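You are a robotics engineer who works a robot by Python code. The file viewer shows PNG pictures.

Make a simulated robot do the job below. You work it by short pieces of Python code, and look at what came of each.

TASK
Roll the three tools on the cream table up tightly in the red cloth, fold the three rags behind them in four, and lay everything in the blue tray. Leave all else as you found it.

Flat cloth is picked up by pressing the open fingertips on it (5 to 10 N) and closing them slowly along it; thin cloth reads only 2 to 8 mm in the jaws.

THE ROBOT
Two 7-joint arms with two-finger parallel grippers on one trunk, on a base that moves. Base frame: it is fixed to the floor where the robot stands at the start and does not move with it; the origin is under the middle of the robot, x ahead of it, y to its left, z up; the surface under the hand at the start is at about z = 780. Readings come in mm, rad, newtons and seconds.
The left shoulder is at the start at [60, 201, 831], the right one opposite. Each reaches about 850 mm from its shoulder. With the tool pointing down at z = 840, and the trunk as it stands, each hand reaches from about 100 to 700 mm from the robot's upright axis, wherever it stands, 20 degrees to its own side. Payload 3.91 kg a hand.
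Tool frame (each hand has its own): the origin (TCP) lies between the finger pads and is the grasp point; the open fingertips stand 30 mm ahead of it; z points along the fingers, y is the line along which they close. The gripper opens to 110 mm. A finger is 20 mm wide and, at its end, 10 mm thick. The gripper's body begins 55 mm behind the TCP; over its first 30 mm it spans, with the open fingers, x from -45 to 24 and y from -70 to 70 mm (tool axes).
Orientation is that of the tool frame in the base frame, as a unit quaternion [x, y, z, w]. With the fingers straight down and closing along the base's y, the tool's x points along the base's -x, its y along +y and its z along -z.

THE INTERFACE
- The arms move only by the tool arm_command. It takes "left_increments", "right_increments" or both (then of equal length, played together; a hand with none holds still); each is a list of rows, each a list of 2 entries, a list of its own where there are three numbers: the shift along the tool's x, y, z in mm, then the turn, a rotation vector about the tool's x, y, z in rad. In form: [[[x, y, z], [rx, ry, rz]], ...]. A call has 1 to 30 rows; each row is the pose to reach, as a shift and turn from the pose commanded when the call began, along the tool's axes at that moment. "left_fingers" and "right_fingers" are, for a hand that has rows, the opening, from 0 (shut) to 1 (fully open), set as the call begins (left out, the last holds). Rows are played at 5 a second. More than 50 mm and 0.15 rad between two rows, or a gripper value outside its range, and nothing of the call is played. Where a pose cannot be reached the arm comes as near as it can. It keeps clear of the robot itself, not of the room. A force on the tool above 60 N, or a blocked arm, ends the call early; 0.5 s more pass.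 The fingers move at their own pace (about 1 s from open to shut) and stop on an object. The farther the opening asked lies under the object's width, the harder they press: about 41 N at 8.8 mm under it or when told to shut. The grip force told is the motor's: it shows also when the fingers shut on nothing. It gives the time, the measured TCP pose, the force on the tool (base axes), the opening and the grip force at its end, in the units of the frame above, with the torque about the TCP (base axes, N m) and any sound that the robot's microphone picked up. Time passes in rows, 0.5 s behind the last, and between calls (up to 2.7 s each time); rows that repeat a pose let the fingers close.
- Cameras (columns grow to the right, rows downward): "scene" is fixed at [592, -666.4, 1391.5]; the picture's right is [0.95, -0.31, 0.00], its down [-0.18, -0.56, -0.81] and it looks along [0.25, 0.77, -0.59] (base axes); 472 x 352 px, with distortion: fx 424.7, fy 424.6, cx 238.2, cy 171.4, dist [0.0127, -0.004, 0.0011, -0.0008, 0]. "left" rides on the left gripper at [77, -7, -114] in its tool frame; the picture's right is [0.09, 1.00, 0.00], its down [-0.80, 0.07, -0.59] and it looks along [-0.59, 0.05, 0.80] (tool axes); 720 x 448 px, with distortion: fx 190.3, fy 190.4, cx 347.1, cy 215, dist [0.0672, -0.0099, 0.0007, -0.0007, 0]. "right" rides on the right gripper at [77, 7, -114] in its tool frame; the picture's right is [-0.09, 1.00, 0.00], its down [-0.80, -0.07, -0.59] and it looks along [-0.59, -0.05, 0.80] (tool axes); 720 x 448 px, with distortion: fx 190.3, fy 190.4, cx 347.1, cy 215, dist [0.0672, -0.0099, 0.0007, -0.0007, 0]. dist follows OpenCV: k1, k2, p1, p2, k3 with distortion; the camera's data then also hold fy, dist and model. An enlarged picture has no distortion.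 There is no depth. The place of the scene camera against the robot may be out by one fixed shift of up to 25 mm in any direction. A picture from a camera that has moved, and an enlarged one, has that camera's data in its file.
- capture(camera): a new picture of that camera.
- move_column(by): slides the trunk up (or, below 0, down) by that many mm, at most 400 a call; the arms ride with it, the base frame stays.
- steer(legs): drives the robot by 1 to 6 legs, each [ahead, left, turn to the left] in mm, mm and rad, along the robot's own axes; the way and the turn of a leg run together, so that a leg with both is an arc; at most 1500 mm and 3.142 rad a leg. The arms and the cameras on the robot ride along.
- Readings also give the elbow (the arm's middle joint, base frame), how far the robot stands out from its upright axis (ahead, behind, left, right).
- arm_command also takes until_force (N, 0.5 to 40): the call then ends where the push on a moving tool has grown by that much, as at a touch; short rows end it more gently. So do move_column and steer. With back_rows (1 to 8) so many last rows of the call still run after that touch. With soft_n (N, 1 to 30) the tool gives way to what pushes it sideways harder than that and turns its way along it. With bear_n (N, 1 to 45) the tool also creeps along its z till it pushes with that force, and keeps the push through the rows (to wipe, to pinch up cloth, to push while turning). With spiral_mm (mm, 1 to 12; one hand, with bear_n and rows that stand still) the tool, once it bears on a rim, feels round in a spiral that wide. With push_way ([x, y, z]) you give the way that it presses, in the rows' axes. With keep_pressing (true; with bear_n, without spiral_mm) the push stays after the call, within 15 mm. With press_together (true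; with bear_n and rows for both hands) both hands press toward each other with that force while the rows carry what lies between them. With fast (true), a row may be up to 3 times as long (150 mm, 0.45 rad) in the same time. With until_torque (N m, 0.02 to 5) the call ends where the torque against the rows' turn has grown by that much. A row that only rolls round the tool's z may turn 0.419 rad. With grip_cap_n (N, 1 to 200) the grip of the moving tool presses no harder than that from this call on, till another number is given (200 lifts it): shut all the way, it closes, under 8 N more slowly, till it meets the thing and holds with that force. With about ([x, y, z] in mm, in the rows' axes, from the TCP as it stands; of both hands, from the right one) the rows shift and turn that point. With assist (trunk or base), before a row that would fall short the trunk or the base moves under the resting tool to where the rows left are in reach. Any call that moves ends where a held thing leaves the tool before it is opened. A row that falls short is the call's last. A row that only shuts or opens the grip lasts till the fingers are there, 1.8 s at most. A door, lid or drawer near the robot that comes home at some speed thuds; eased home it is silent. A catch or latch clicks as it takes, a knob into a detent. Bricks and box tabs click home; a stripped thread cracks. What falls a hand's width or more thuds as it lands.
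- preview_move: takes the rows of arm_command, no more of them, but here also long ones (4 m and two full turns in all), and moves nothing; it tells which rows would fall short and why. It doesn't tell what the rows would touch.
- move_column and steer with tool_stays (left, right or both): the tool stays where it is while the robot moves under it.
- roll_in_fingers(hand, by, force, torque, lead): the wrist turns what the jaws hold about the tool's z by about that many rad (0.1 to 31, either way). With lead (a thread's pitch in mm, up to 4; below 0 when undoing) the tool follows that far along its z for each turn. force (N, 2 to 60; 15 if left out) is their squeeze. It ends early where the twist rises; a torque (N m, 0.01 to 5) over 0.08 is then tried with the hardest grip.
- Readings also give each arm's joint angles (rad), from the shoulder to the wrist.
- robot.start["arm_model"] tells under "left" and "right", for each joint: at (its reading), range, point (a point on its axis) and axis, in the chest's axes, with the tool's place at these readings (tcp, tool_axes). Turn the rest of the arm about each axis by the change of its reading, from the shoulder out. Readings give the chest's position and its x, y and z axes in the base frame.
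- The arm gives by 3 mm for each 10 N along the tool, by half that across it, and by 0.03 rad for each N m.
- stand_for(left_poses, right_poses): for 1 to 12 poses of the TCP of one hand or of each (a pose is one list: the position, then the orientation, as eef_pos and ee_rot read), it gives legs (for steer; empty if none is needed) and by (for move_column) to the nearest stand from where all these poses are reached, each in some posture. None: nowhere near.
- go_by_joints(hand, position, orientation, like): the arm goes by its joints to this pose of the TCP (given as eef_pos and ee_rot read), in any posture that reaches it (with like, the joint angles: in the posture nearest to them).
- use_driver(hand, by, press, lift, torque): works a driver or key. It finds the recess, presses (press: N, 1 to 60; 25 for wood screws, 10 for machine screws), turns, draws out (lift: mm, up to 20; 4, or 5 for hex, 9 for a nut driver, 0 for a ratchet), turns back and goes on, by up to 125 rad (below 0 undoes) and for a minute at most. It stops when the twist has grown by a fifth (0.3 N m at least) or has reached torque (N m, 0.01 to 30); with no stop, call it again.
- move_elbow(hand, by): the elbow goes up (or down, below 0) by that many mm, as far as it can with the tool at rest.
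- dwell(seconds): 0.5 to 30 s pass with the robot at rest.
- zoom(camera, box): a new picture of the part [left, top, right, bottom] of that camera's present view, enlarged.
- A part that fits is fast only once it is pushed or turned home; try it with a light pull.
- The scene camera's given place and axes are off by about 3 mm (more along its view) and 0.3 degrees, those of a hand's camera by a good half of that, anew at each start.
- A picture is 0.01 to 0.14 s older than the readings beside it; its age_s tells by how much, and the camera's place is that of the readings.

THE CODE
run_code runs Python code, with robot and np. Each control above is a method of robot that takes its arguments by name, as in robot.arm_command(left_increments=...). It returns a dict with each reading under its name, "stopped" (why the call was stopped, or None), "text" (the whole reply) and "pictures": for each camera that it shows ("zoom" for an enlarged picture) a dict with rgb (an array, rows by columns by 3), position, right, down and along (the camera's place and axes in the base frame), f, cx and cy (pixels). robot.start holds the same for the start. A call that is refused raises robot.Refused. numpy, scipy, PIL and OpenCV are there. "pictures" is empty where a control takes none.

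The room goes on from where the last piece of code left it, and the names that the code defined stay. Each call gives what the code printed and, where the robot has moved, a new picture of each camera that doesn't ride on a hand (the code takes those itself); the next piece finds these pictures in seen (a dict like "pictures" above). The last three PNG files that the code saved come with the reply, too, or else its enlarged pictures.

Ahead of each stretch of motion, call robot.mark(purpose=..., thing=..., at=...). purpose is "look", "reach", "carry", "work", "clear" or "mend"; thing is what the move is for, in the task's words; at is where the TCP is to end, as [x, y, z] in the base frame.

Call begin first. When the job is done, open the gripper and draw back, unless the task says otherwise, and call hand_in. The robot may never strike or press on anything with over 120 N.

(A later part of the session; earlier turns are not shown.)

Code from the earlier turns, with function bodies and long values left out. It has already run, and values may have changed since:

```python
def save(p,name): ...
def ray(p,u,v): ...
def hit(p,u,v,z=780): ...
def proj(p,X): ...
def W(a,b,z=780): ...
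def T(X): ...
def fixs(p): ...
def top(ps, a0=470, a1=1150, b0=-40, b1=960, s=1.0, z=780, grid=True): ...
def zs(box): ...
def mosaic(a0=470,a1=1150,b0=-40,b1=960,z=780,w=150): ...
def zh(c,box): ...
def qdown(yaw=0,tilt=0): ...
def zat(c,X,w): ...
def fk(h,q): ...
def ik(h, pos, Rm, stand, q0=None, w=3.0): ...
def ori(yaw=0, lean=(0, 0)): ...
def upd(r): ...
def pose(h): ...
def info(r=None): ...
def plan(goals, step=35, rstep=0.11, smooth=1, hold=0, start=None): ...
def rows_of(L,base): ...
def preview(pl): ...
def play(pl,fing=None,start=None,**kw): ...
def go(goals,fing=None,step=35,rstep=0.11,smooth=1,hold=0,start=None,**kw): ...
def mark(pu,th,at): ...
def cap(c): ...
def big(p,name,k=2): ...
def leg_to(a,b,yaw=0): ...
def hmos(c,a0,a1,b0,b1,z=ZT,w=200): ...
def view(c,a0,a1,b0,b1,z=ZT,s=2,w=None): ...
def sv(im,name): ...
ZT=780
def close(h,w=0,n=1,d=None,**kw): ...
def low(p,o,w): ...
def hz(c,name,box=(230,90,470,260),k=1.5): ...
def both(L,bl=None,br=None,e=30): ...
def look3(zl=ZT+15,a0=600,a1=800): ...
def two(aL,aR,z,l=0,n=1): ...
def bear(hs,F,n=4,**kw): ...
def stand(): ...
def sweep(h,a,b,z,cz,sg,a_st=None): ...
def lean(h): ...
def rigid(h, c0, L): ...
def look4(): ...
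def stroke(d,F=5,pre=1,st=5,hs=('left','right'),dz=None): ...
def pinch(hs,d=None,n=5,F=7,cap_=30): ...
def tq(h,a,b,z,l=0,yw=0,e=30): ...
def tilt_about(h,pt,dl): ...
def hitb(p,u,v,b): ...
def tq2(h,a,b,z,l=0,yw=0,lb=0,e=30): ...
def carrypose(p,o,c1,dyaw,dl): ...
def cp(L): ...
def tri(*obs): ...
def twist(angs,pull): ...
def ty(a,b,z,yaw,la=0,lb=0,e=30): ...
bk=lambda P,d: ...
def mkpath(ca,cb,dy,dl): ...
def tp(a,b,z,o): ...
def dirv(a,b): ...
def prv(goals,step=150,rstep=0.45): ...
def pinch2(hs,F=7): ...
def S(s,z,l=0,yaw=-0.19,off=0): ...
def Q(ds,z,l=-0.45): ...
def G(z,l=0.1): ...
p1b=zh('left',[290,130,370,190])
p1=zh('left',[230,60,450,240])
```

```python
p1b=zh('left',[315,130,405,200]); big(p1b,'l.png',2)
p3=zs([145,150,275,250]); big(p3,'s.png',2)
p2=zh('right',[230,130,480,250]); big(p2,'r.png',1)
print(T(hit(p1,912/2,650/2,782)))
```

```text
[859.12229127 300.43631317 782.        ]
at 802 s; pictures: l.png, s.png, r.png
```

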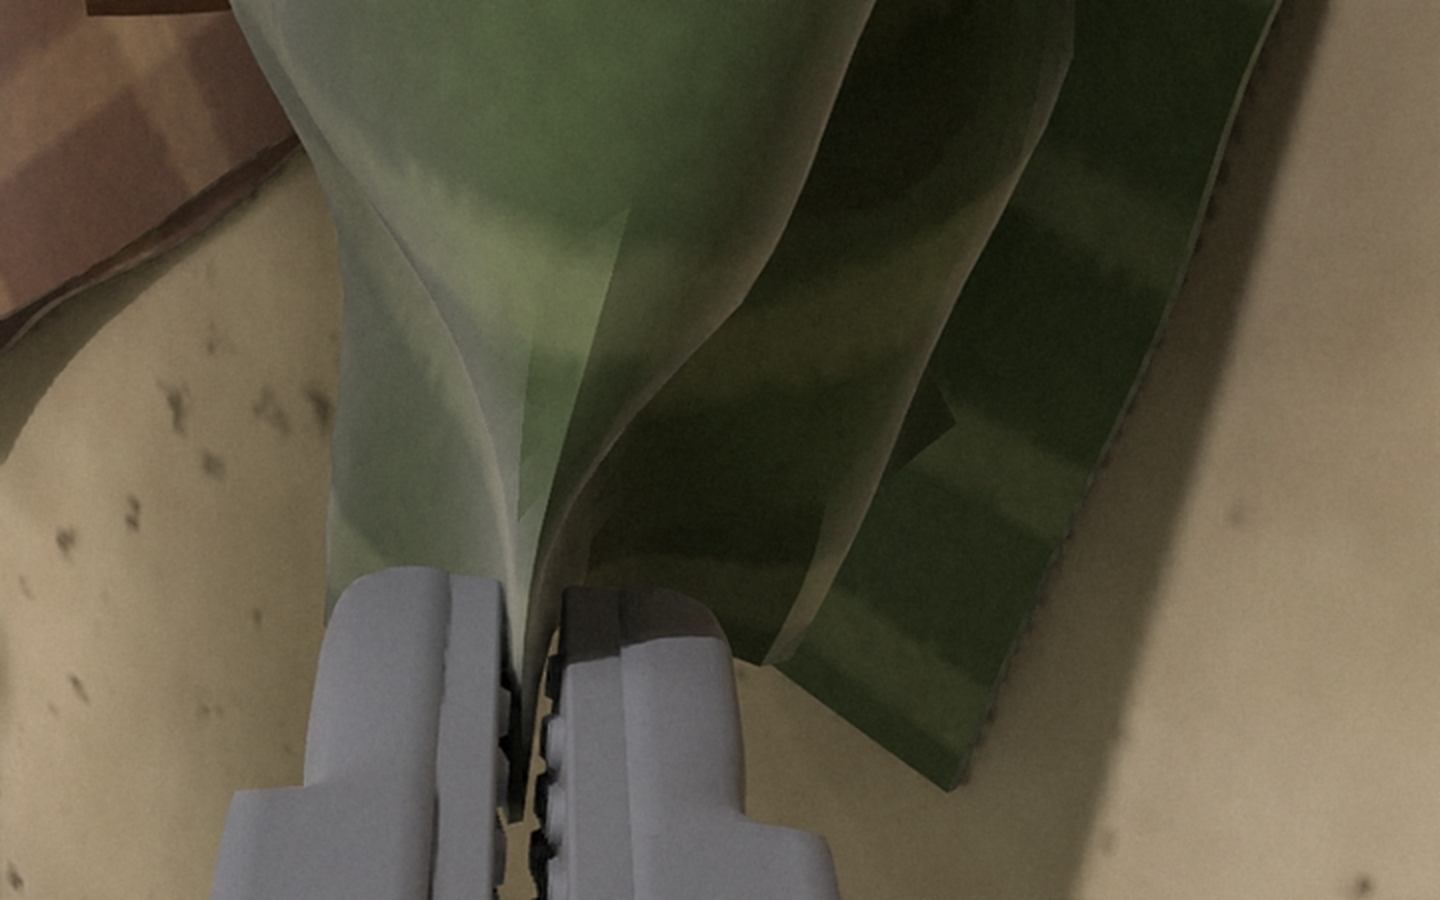

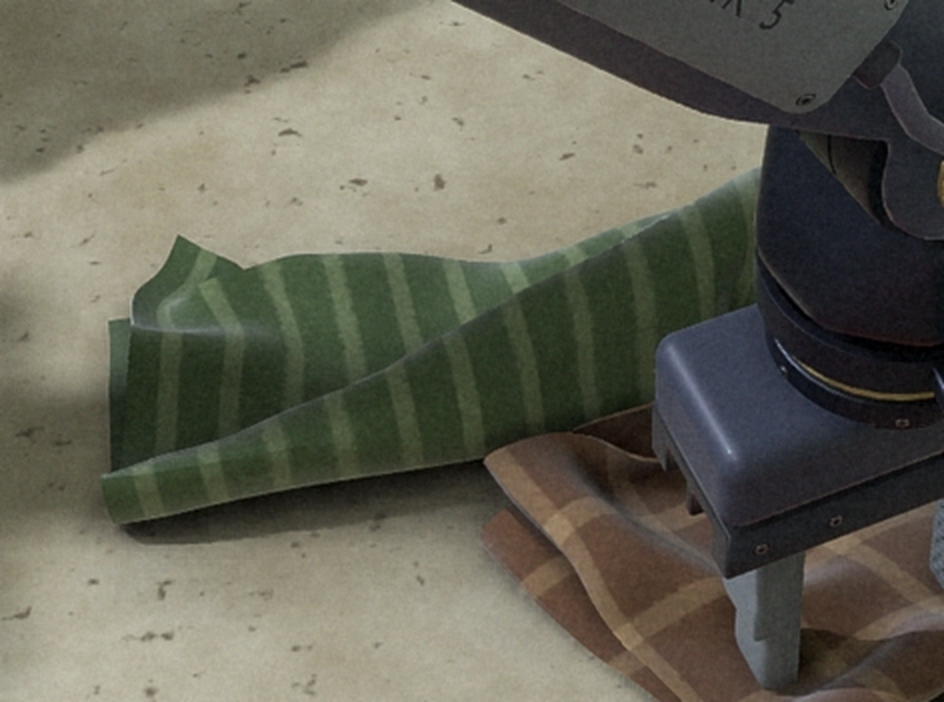

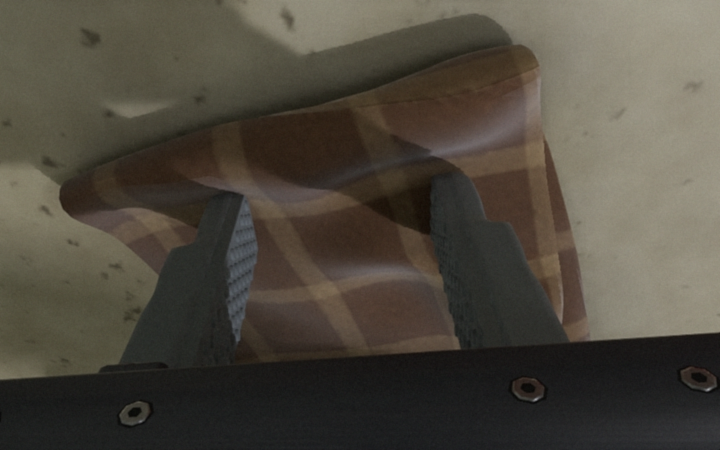

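```python
g={'left':[ty(843,285,62,0.08,0,-0.4),ty(843,268,60,0.08,0,0.0)]}
pl=plan(g,step=14,rstep=0.09); r=preview(pl); print(r['text'][:600])
g2={'left':[ty(843,285,62,0.08,0,-0.4),ty(843,268,60,0.08,0,0.15)],'right':[ty(803,130,30,1.9,0,0.3),ty(800,105,45,1.8,0,0.45)]}
pl2=plan(g2,step=14,rstep=0.09); r=preview(pl2); print(r['text'][:600])
```

```text
preview: every row is in reach
every row is in reach
preview: every row is in reach
every row is in reach
at 802 s; pictures: scene
```

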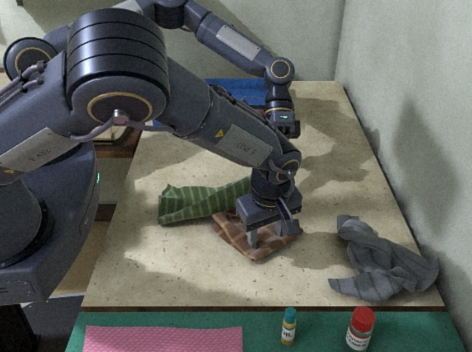

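```python
g={'left':[ty(843,285,62,0.08,0,-0.4),ty(843,268,60,0.08,0,0.1)],'right':[ty(805,143,11,1.9,0,0.38),ty(805,143,13,1.8,0,0.55)]}
pl=plan(g,step=14,rstep=0.09); r=preview(pl)
if 'every row' in r['text']: play(pl)
info()
p1=zh('left',[260,100,450,240]); big(p1,'l.png',2)
```

```text
preview: every row is in reach
["left joints allow a turn about the tool's z of: [3.84, -2.967]", "right joints allow a turn about the tool's z of: [5.585, -1.92]", 'stops so far: 1']
t=805.3 stop=None
 left: [843.6 264.4 870.1] z[ 0.   0.1 -1. ] x[-1.   -0.08 -0.01] F[-0.2  0.  -0.3] w=2.5 g=25.1 q=[-0.34  1.14  0.16  1.08 -0.6   1.18  0.68]
 right: [805.1 127.1 817.6] z[-0.    0.52 -0.85] x[ 0.23 -0.83 -0.51] F[0.2 0.4 4.4] w=50.0 g=0.1 q=[ 0.46  0.94  0.49  1.62 -0.32  0.64 -1.6 ]
at 805 s; pictures: scene, l.png
```

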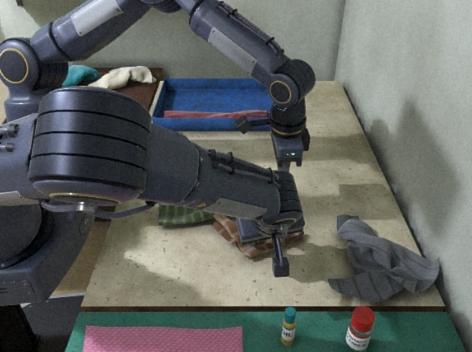

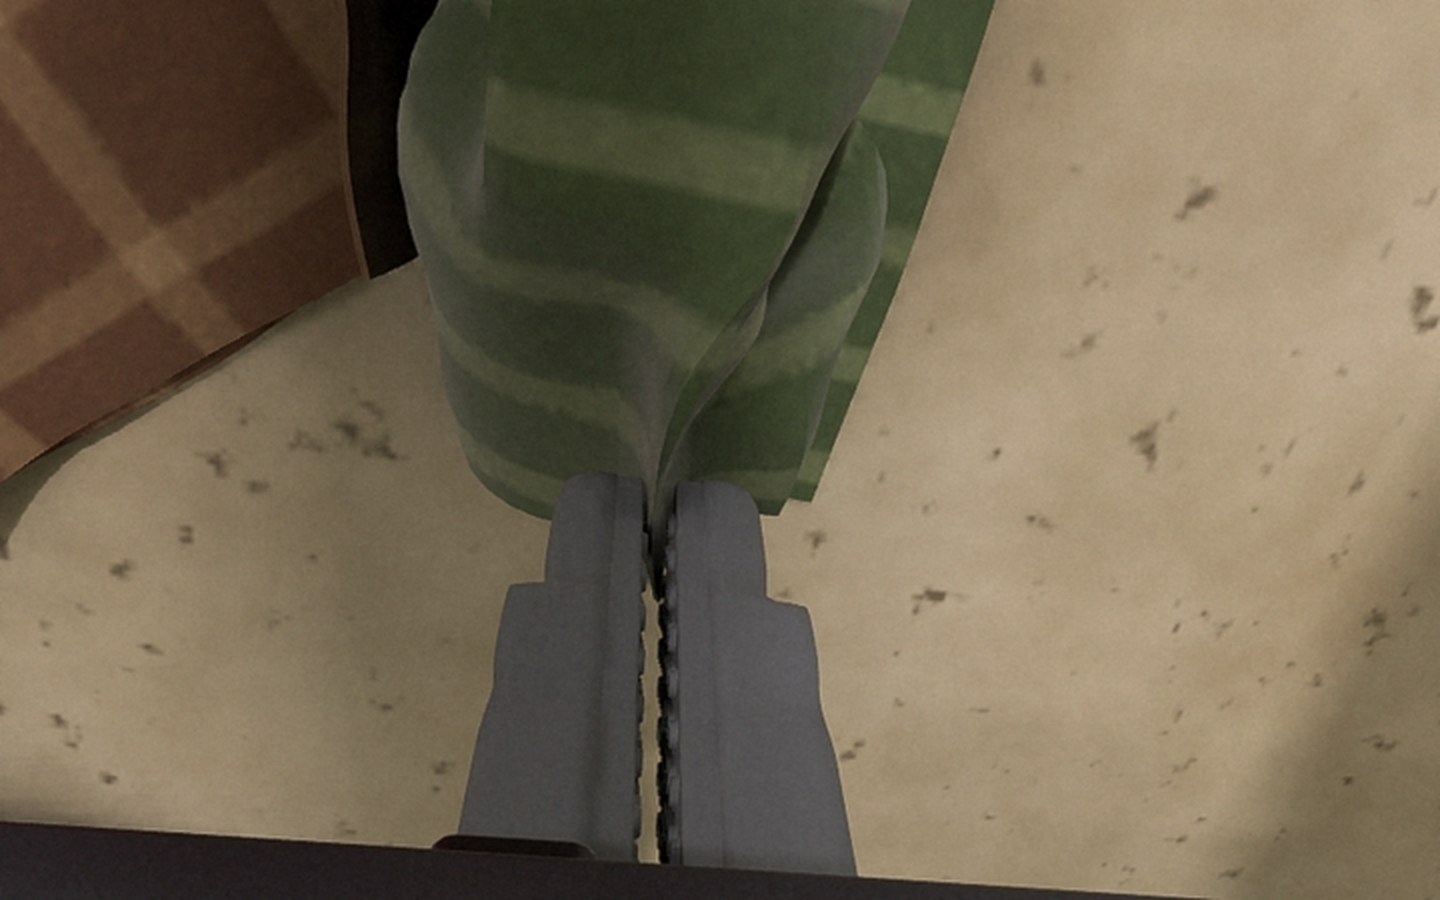

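```python
p1b=zh('left',[335,110,410,180]); big(p1b,'l.png',2)
print(T(hit(p1,812/2,502/2,782)))
```

```text
[861.17101546 302.0051381  782.        ]
at 805 s; pictures: l.png
```

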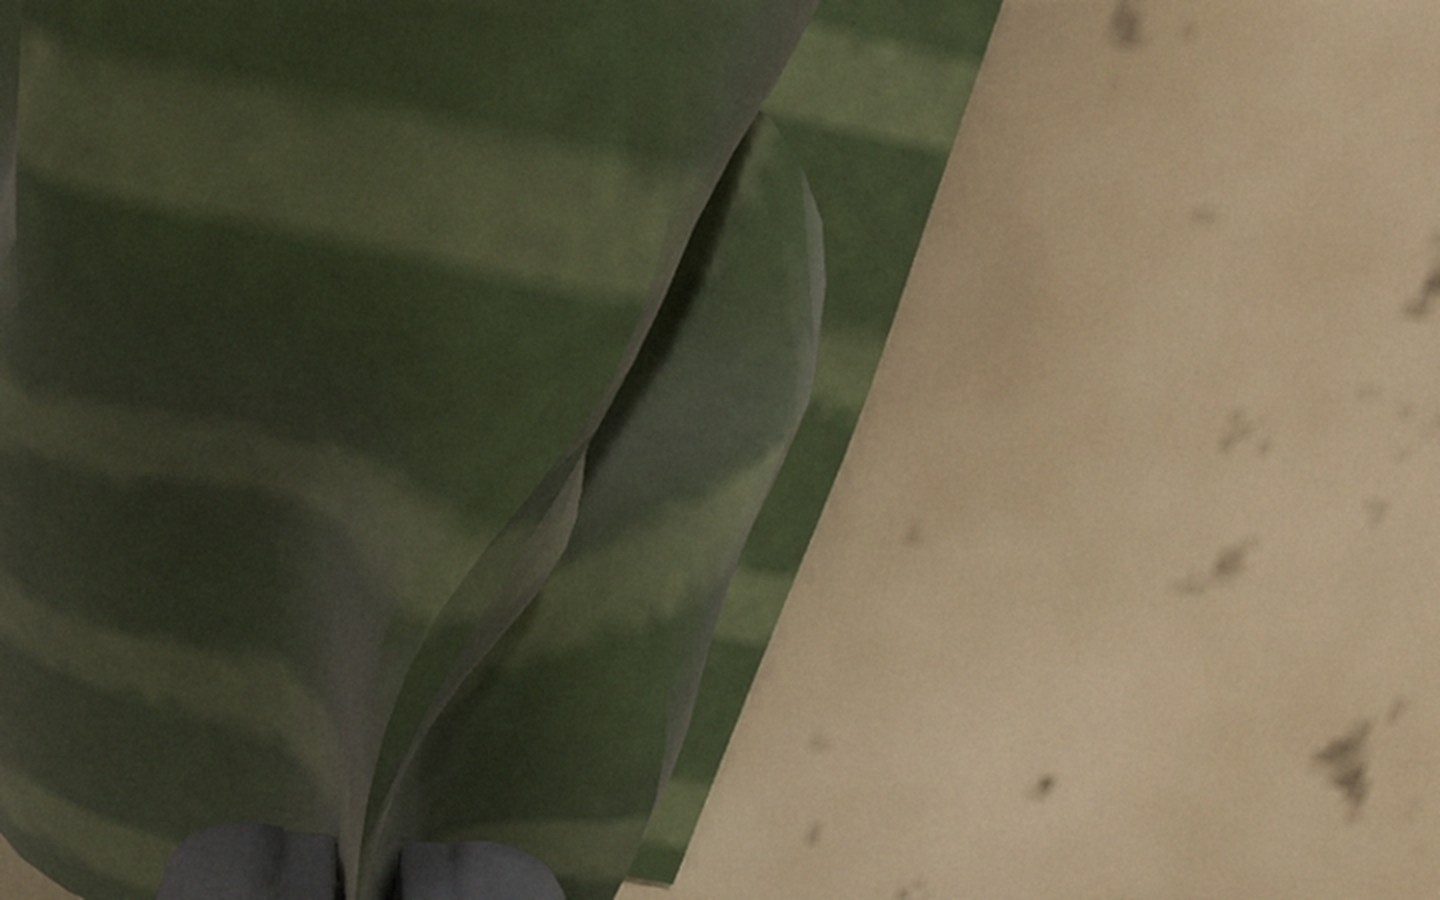

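```python
mark('mend','green rag',W(843,238,ZT+100))
g={'left':[ty(845,238,72,0.08,0,-0.1)]}
pl=plan(g,step=12,rstep=0.09); r=preview(pl)
if 'every row' in r['text']: play(pl)
info()
p1=zh('left',[260,80,460,240]); big(p1,'l.png',2)
```

```text
preview: every row is in reach
["left joints allow a turn about the tool's z of: [3.84, -2.967]", 'stops so far: 1']
t=806.7 stop=None
 left: [845.2 241.5 881.3] z[-0.   -0.1  -0.99] x[-1.   -0.08  0.01] F[ 0.2  0.1 -0.4] w=2.5 g=25.0 q=[-0.25  1.12  0.28  1.09 -0.54  1.13  0.63]
 right: [805.  127.2 817.6] z[-0.    0.53 -0.85] x[ 0.23 -0.83 -0.51] F[0.  0.5 4.7] w=50.0 g=0.0 q=[ 0.46  0.94  0.49  1.62 -0.32  0.64 -1.6 ]
at 807 s; pictures: scene, l.png
```

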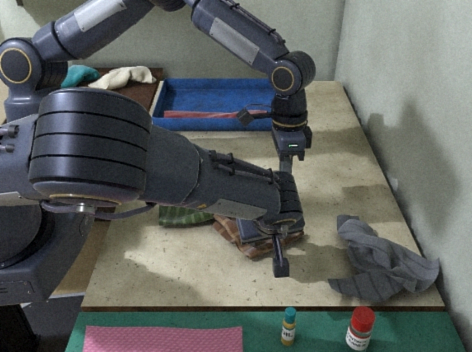

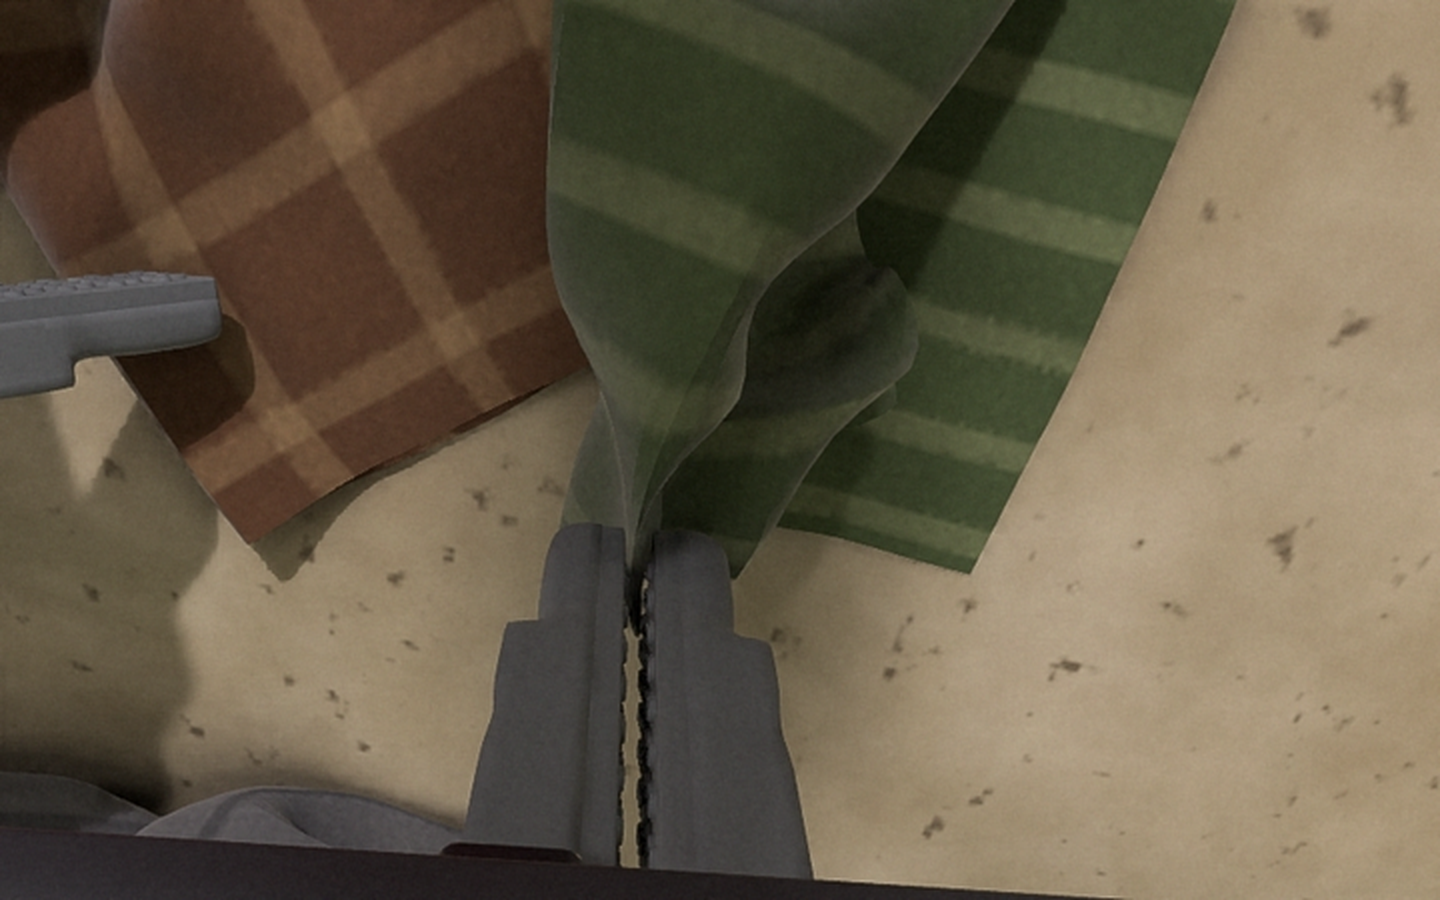

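```python
go({'left':[ty(845,240,128,0.08,0,-0.1)]},step=10,until_force=2.5)
info()
p1=zh('left',[260,80,460,240]); big(p1,'l.png',2)
p3=zs([215,140,325,225]); big(p3,'s.png',2)
```

```text
["left joints allow a turn about the tool's z of: [3.84, -2.967]", 'stops so far: 1']
t=809.5 stop=None
 left: [845.2 242.6 938.1] z[-0.  -0.1 -1. ] x[-1.   -0.08  0.01] F[-0.1 -0.  -0.4] w=2.3 g=25.2 q=[-0.28  1.04  0.29  1.04 -0.5   1.24  0.62]
 right: [805.  127.2 817.6] z[-0.    0.53 -0.85] x[ 0.23 -0.83 -0.51] F[0.2 0.7 4.8] w=50.0 g=0.1 q=[ 0.46  0.94  0.49  1.62 -0.31  0.64 -1.6 ]
at 810 s; pictures: scene, l.png, s.png
```

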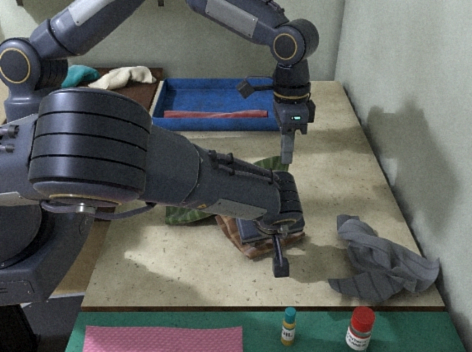

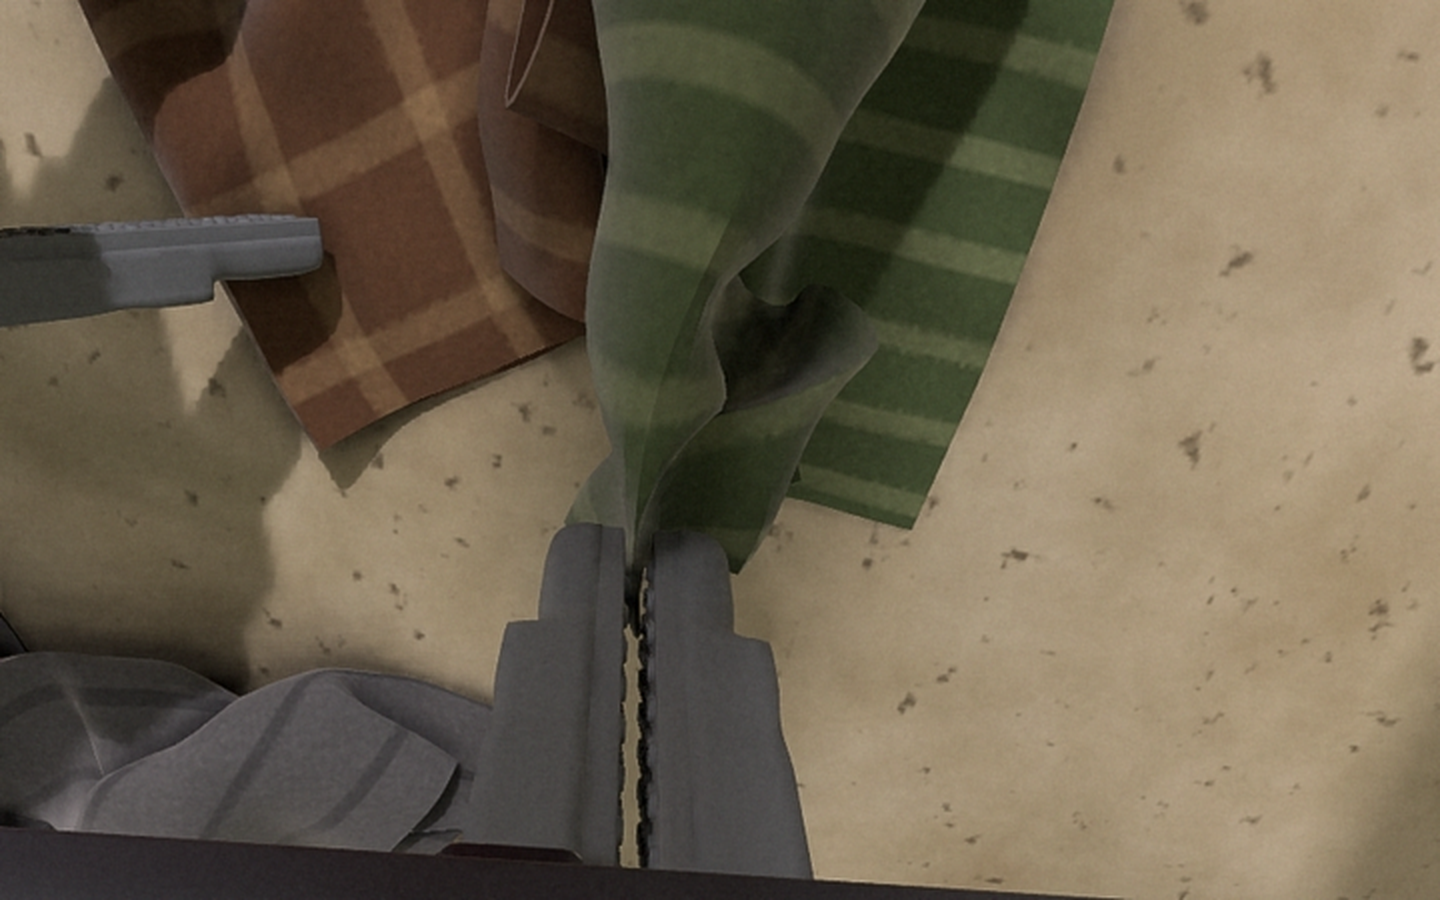

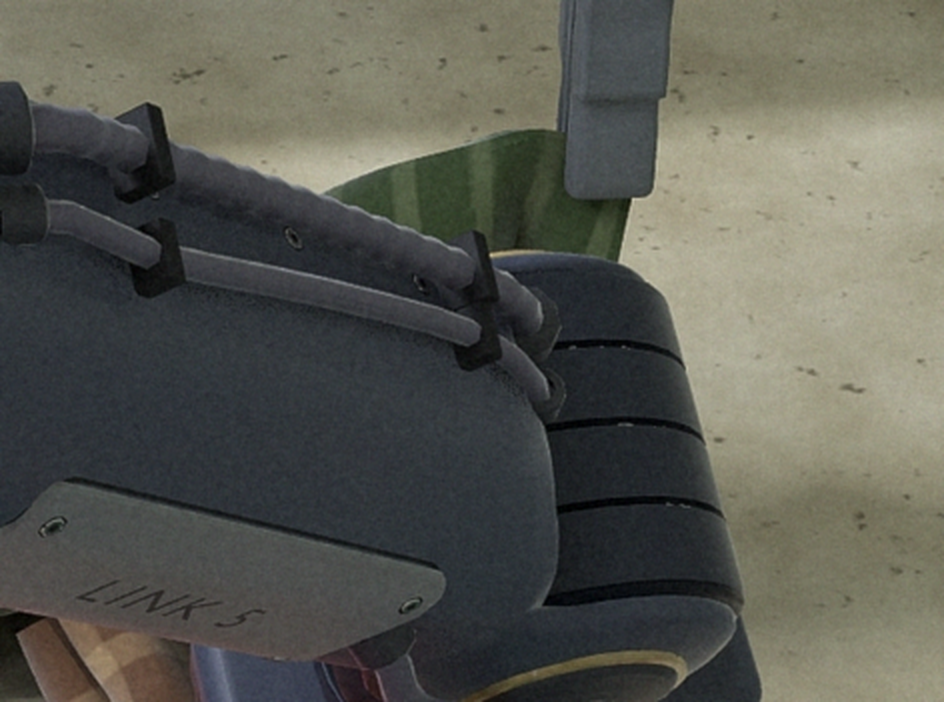

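```python
print(T(hit(p1,912/2,528/2,782)))
mark('work','green rag',W(846,255,ZT+50))
g={'left':[ty(846,250,85,0.08,0,0.0),ty(846,274,58,0.08,0,0.2),ty(846,272,40,0.08,0,0.25)]}
pl=plan(g,step=12,rstep=0.09); r=preview(pl)
if 'every row' in r['text']: play(pl)
info()
p1=zh('left',[260,80,460,240]); big(p1,'l.png',2)
```

```text
[876.72158379 301.65554837 782.        ]
preview: every row is in reach
["left joints allow a turn about the tool's z of: [3.84, -2.793]", 'stops so far: 1']
t=812.7 stop=None
 left: [846.1 264.3 849.4] z[ 0.    0.24 -0.97] x[-1.   -0.08 -0.02] F[0.2 0.1 0.3] w=2.5 g=25.8 q=[-0.4   1.23  0.1   1.01 -0.68  1.24  0.74]
 right: [805.  127.2 817.6] z[-0.    0.53 -0.85] x[ 0.23 -0.83 -0.51] F[0.  0.9 4.7] w=50.0 g=0.0 q=[ 0.46  0.94  0.49  1.62 -0.31  0.64 -1.6 ]
at 813 s; pictures: scene, l.png
```

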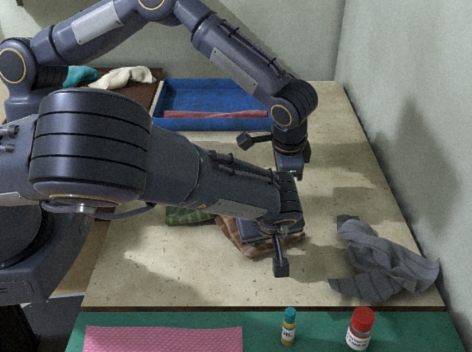

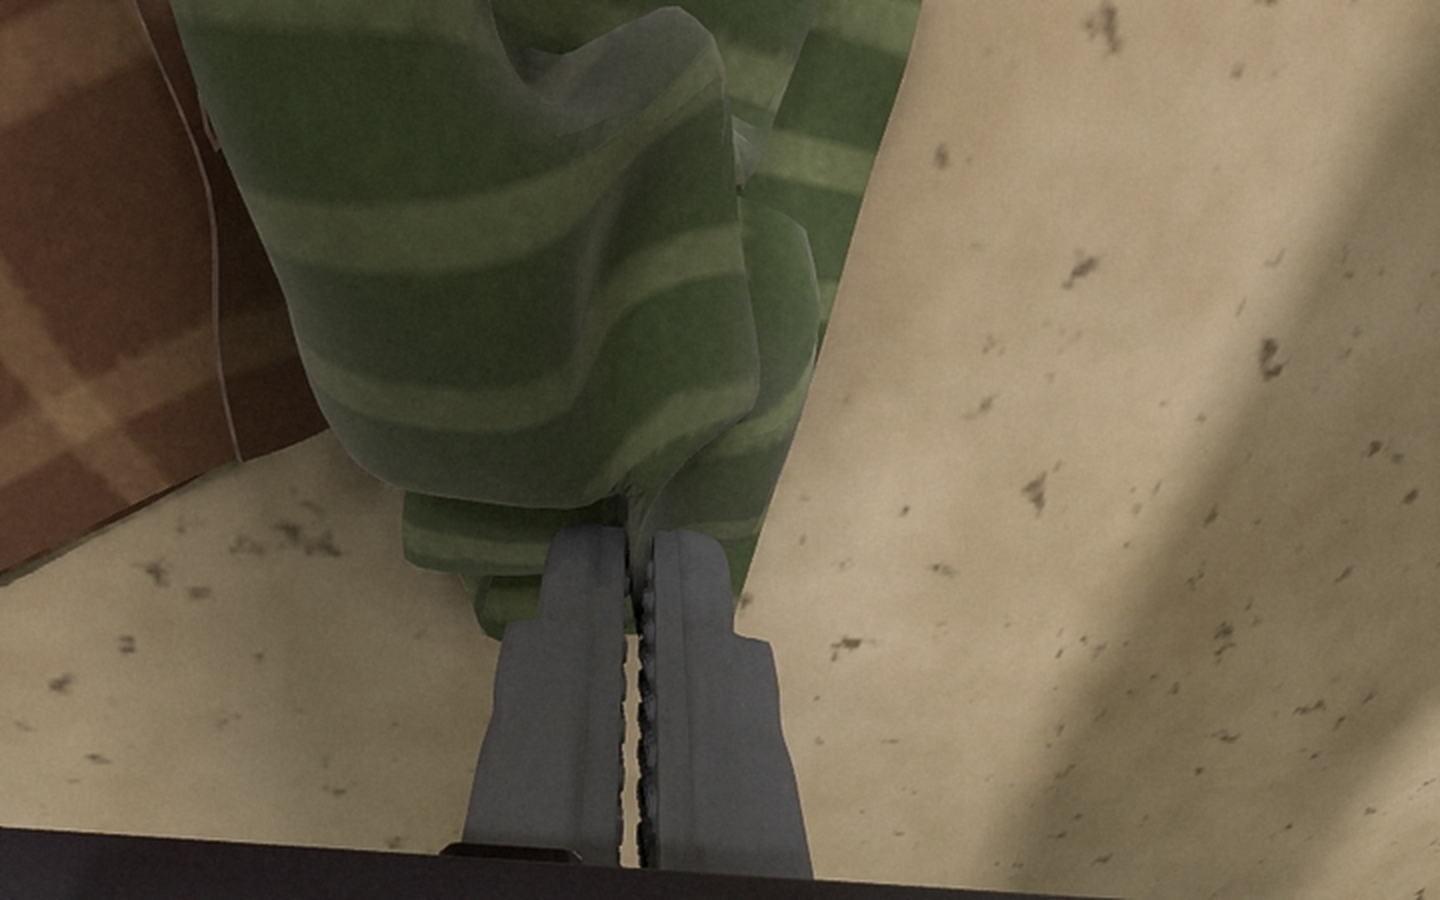

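```python
mark('mend','green rag',W(848,150,ZT+95))
g={'left':[ty(846,255,85,0.08,0,0.1),ty(847,215,108,0.08,0,0.05),ty(848,165,85,0.08,0,0.05),ty(848,148,62,0.08,0,0.05)],
   'right':[ty(790,110,55,1.9,0,0.45),ty(735,60,95,2.2,0,0.3),ty(700,40,110,2.5,0,0.2),ty(695,38,110,2.6,0,0.2)]}
pl=plan(g,step=22,rstep=0.1); r=preview(pl); print(r['text'][:400])
if 'every row' in r['text']: play(pl)
info()
p1=zh('left',[260,80,500,240]); big(p1,'l.png',2)
p3=zs([140,140,325,280]); big(p3,'s.png',2)
```

```text
preview: every row is in reach
every row is in reach
["left joints allow a turn about the tool's z of: [3.84, -2.443]", "right joints allow a turn about the tool's z of: [6.283, -1.396]", 'stops so far: 1']
t=816.5 stop=None
 left: [847.7 146.5 871.2] z[ 0.    0.05 -1.  ] x[-1.   -0.08 -0.01] F[0.1 0.1 0.3] w=2.5 g=25.1 q=[-0.5   1.34  0.22  0.77 -0.57  1.31  0.76]
 right: [694.   32.6 918.3] z[ 0.01  0.2  -0.98] x[ 0.85 -0.51 -0.1 ] F[0.7 2.  1.3] w=50.2 g=0.0 q=[ 0.58  0.4   0.61  2.03 -0.54  0.82 -2.11]
at 817 s; pictures: scene, l.png, s.png
```

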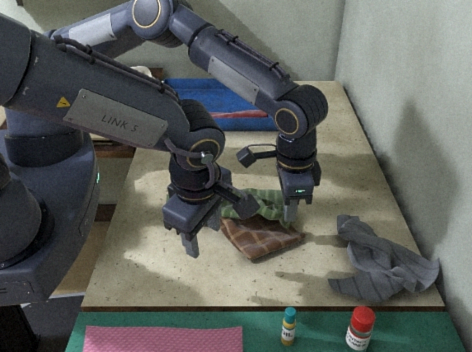

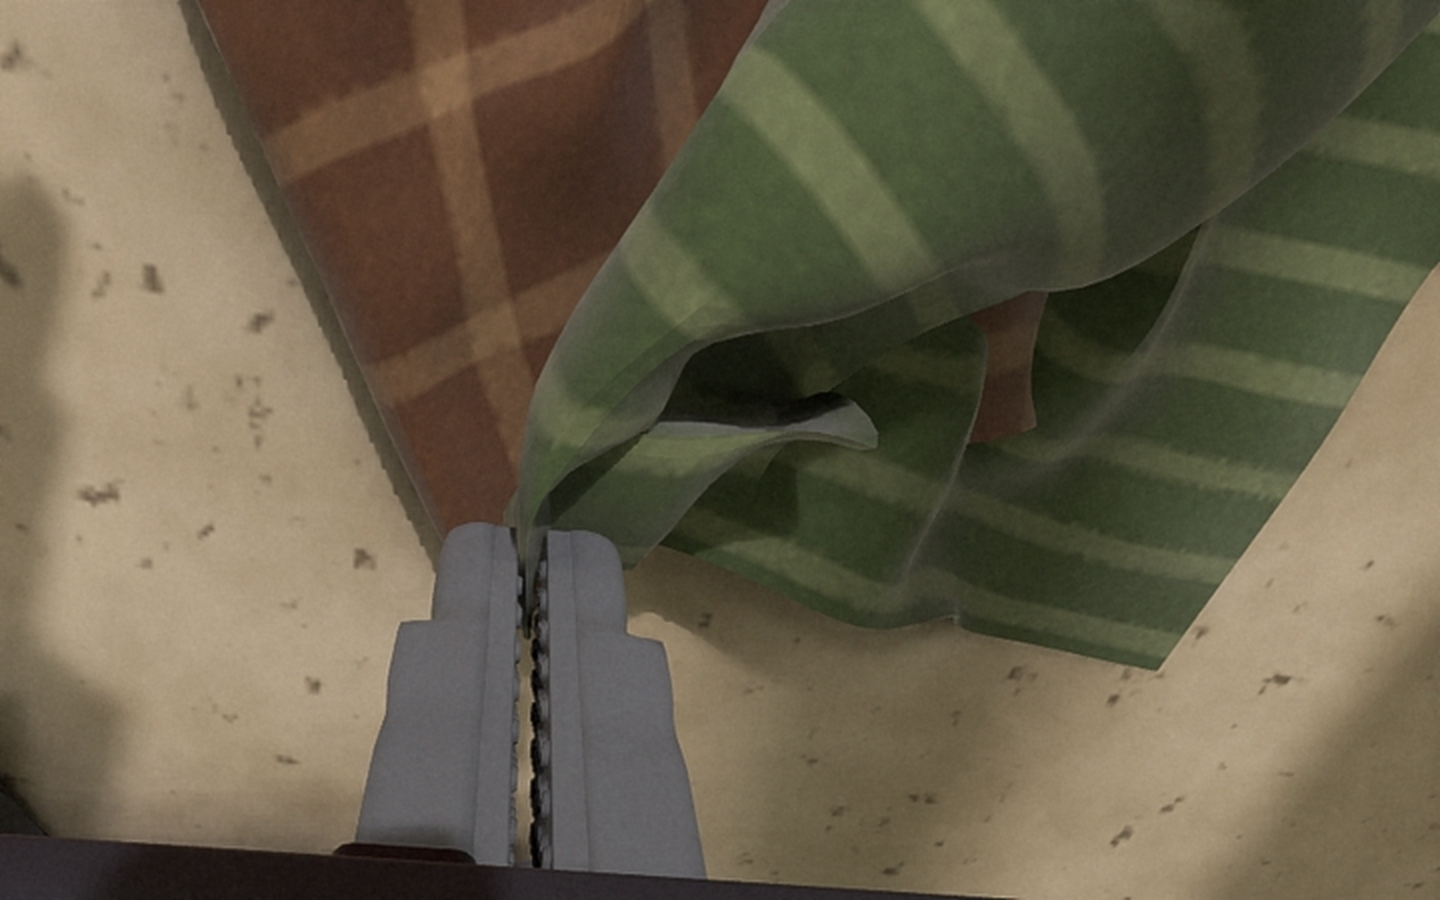

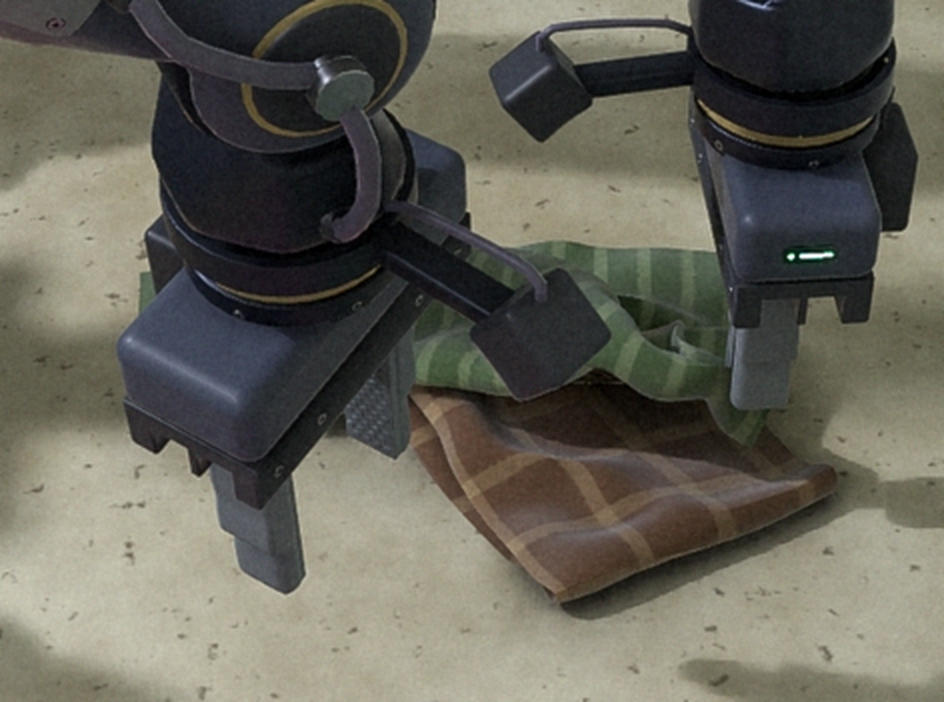

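```python
print(T(hit(p1,1158/2,668/2,782)))
g={'left':[ty(848,136,47,0.08,0,0.0)]}
go(g,step=12)
g={'left':[ty(848,136,47,0.08,0,0.0)+(2,),ty(848,108,42,0.08,0,-0.12),ty(846,112,95,0.08,0,-0.15),ty(848,230,105,0.08,0,-0.25),ty(852,290,60,0.08,0,-0.3)]}
pl=plan(g,step=22,rstep=0.1); r=preview(pl); print(r['text'][:400])
if 'every row' in r['text']: play(pl,fing={'left':26})
info()
p1=zh('left',[160,60,440,240]); big(p1,'l.png',2)
p3=zs([215,165,325,265]); big(p3,'s.png',2)
```

```text
[878.44671702 298.34703225 782.        ]
["left joints allow a turn about the tool's z of: [3.84, -2.443]", 'stops so far: 1']
preview: every row is in reach
every row is in reach
["left joints allow a turn about the tool's z of: [3.665, -3.316]", 'stops so far: 1']
t=822.3 stop=None
 left: [851.  299.3 869.2] z[-0.   -0.29 -0.96] x[-1.   -0.08  0.02] F[ 0.4 -0.1  0.3] w=26.5 g=0.0 q=[-0.02  1.08  0.38  1.16 -0.44  1.03  0.43]
 right: [694.1  32.7 918.6] z[ 0.01  0.2  -0.98] x[ 0.85 -0.51 -0.1 ] F[0.8 1.7 1.7] w=50.2 g=0.1 q=[ 0.58  0.4   0.61  2.03 -0.53  0.82 -2.11]
at 822 s; pictures: scene, l.png, s.png
```

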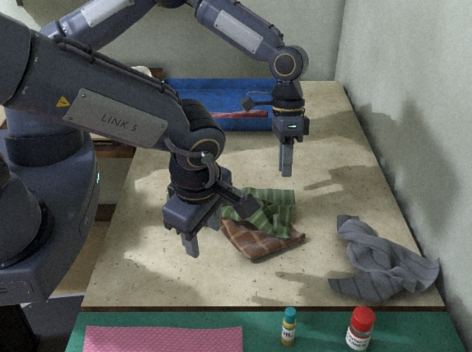

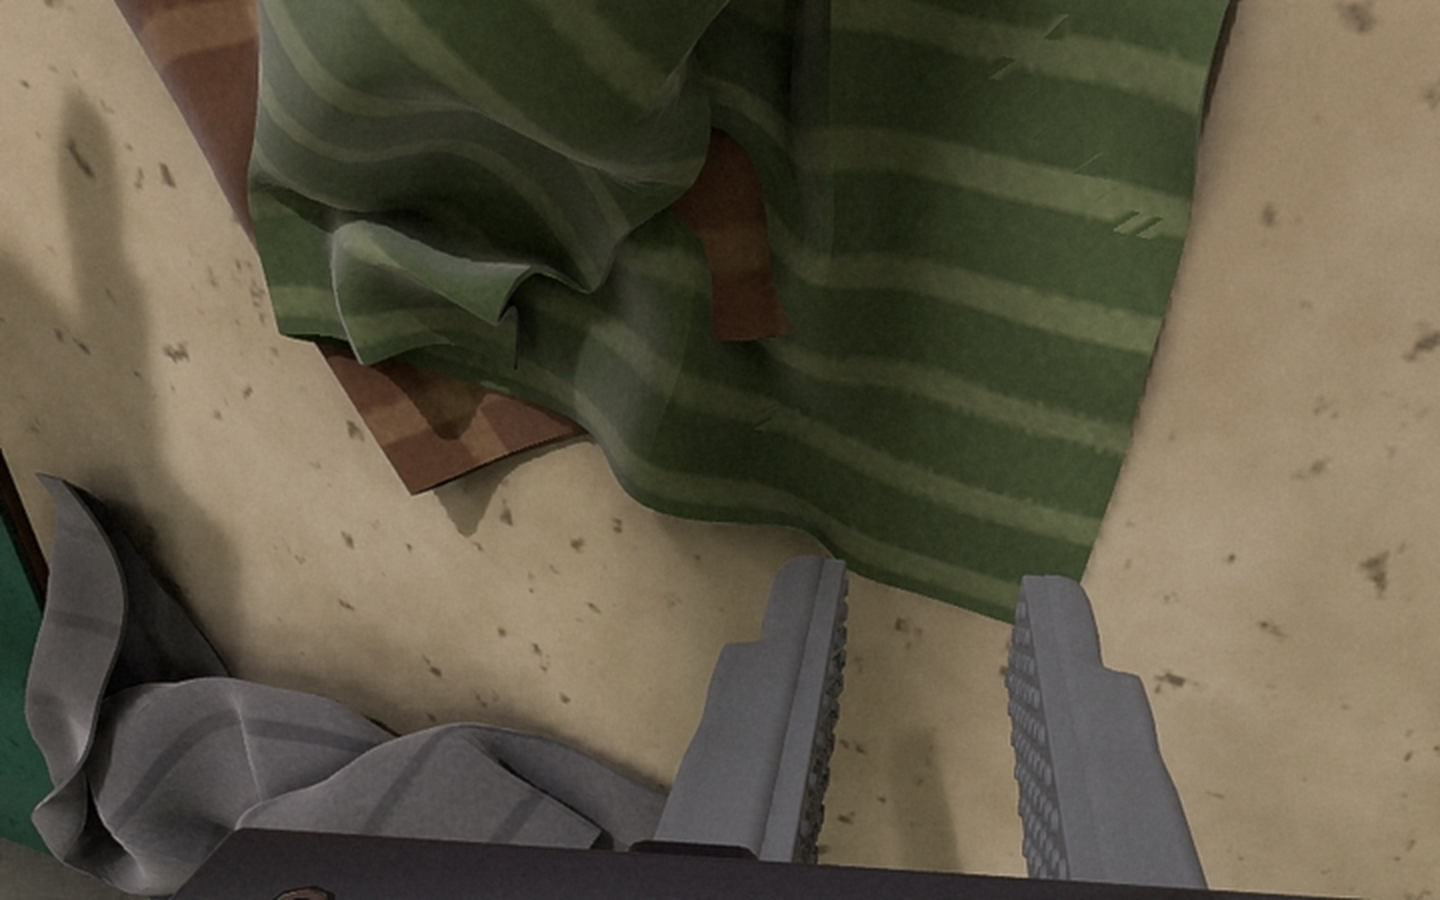

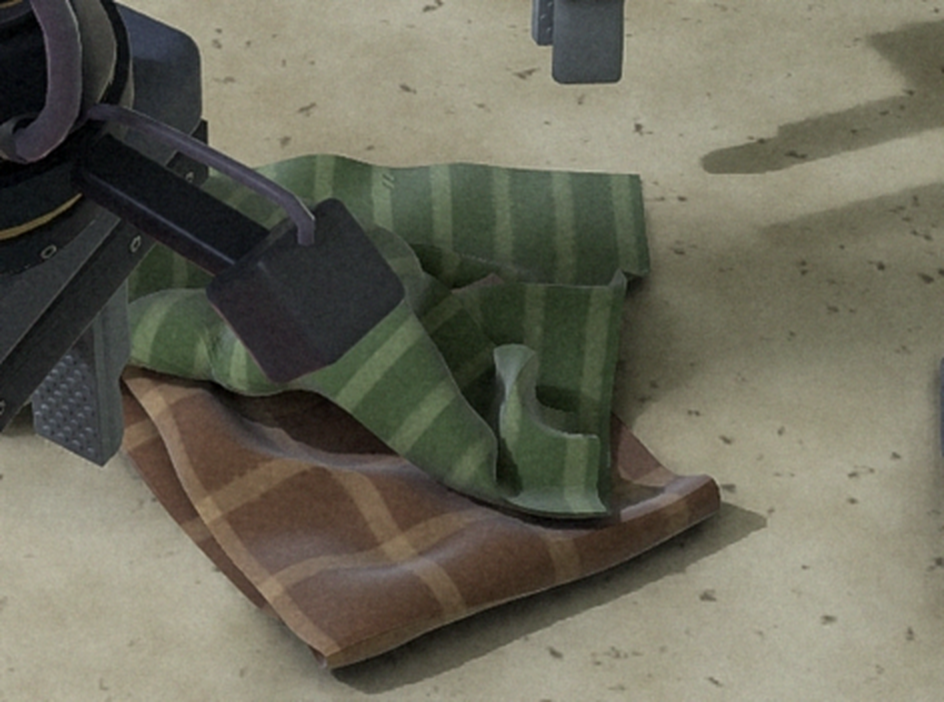

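```python
p1b=zh('left',[200,90,290,150]); big(p1b,'l.png',2)
p3b=zs([262,205,302,235]); big(p3b,'s.png',2)
print(tri((p1,360/2,363/2),(p3,598/2,436/2)), tri((p1,280/2,333/2),(p3,608/2,515/2)), tri((p1,500/2,322/2),(p3,530/2,347/2)), tri((p1,412/2,493/2),(p3,718/2,485/2)), tri((p1,790/2,335/2),(p3,500/2,278/2)))
```

```text
(array([847.5, 152.5,  30.9]), array([0., 0.])) (array([848.3, 127.3,  25.2]), array([0., 0.])) (array([831.2, 188.2,  32.3]), array([0., 0.])) (array([881.6, 147.5,  16.8]), array([0.2, 0.2])) (array([825.8, 239.6,  14.2]), array([1.1, 1.1]))
at 822 s; pictures: l.png, s.png
```

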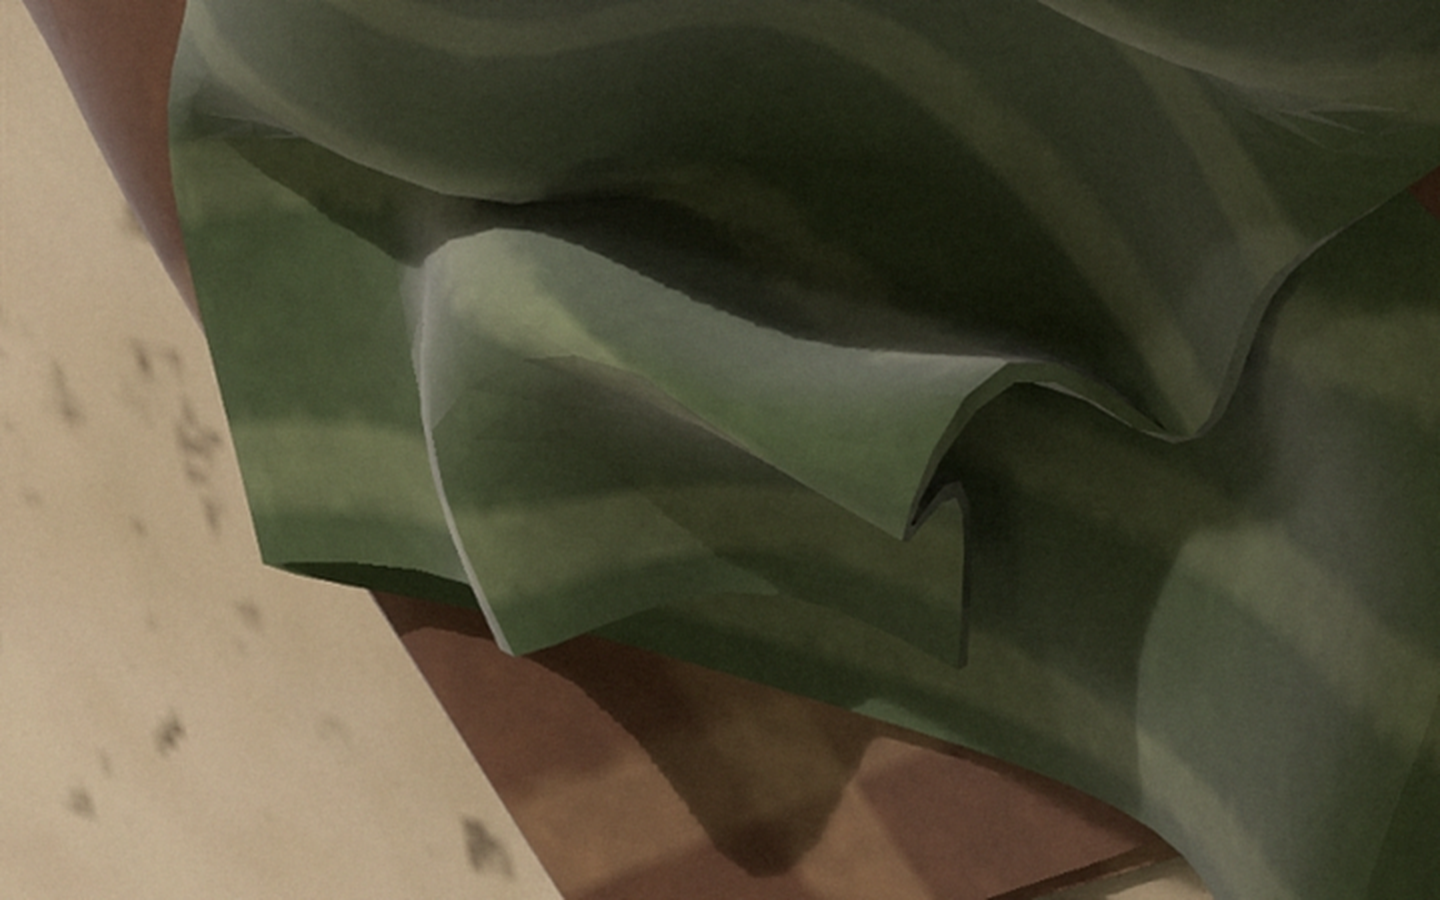

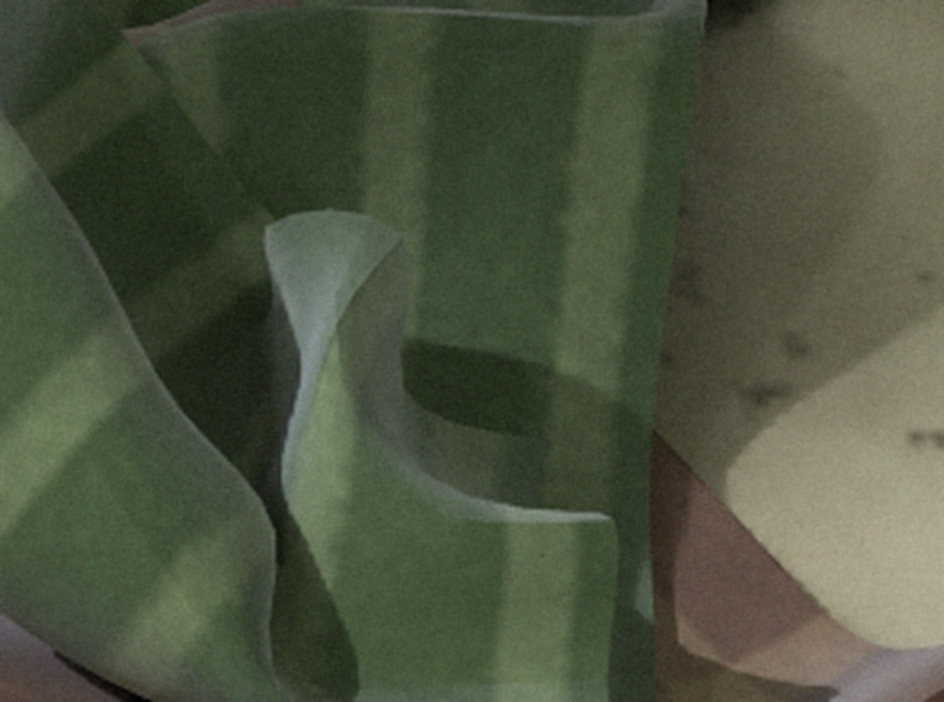

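```python
print(tri((p1b,965/2,665/2),(p3b,545/2,432/2)))
print(tri((p1b,905/2,540/2),(p3b,400/2,238/2)))
print(tri((p1b,1010/2,365/2),(p3b,268/2,232/2)))
print(tri((p1b,962/2,485/2),(p3b,402/2,390/2)))
print(tri((p1b,430/2,270/2),(p3b,285/2,490/2)))
print(T(hit(p1,1022/2,625/2,782)), T(hit(p1,1088/2,575/2,782)))
```

```text
(array([845.2, 178.7,  16. ]), array([0., 0.]))
(array([832.3, 186.7,  31.5]), array([0.1, 0.1]))
(array([821.3, 192.3,  27.2]), array([0.1, 0.1]))
(array([832.4, 181.4,  18.4]), array([0.4, 0.4]))
(array([821.6, 154.1,  32.9]), array([1.6, 1.6]))
[876.31343824 295.73848655 782.        ] [860.39174674 307.0651248  782.        ]
at 822 s; pictures: none, as the robot has not moved
```

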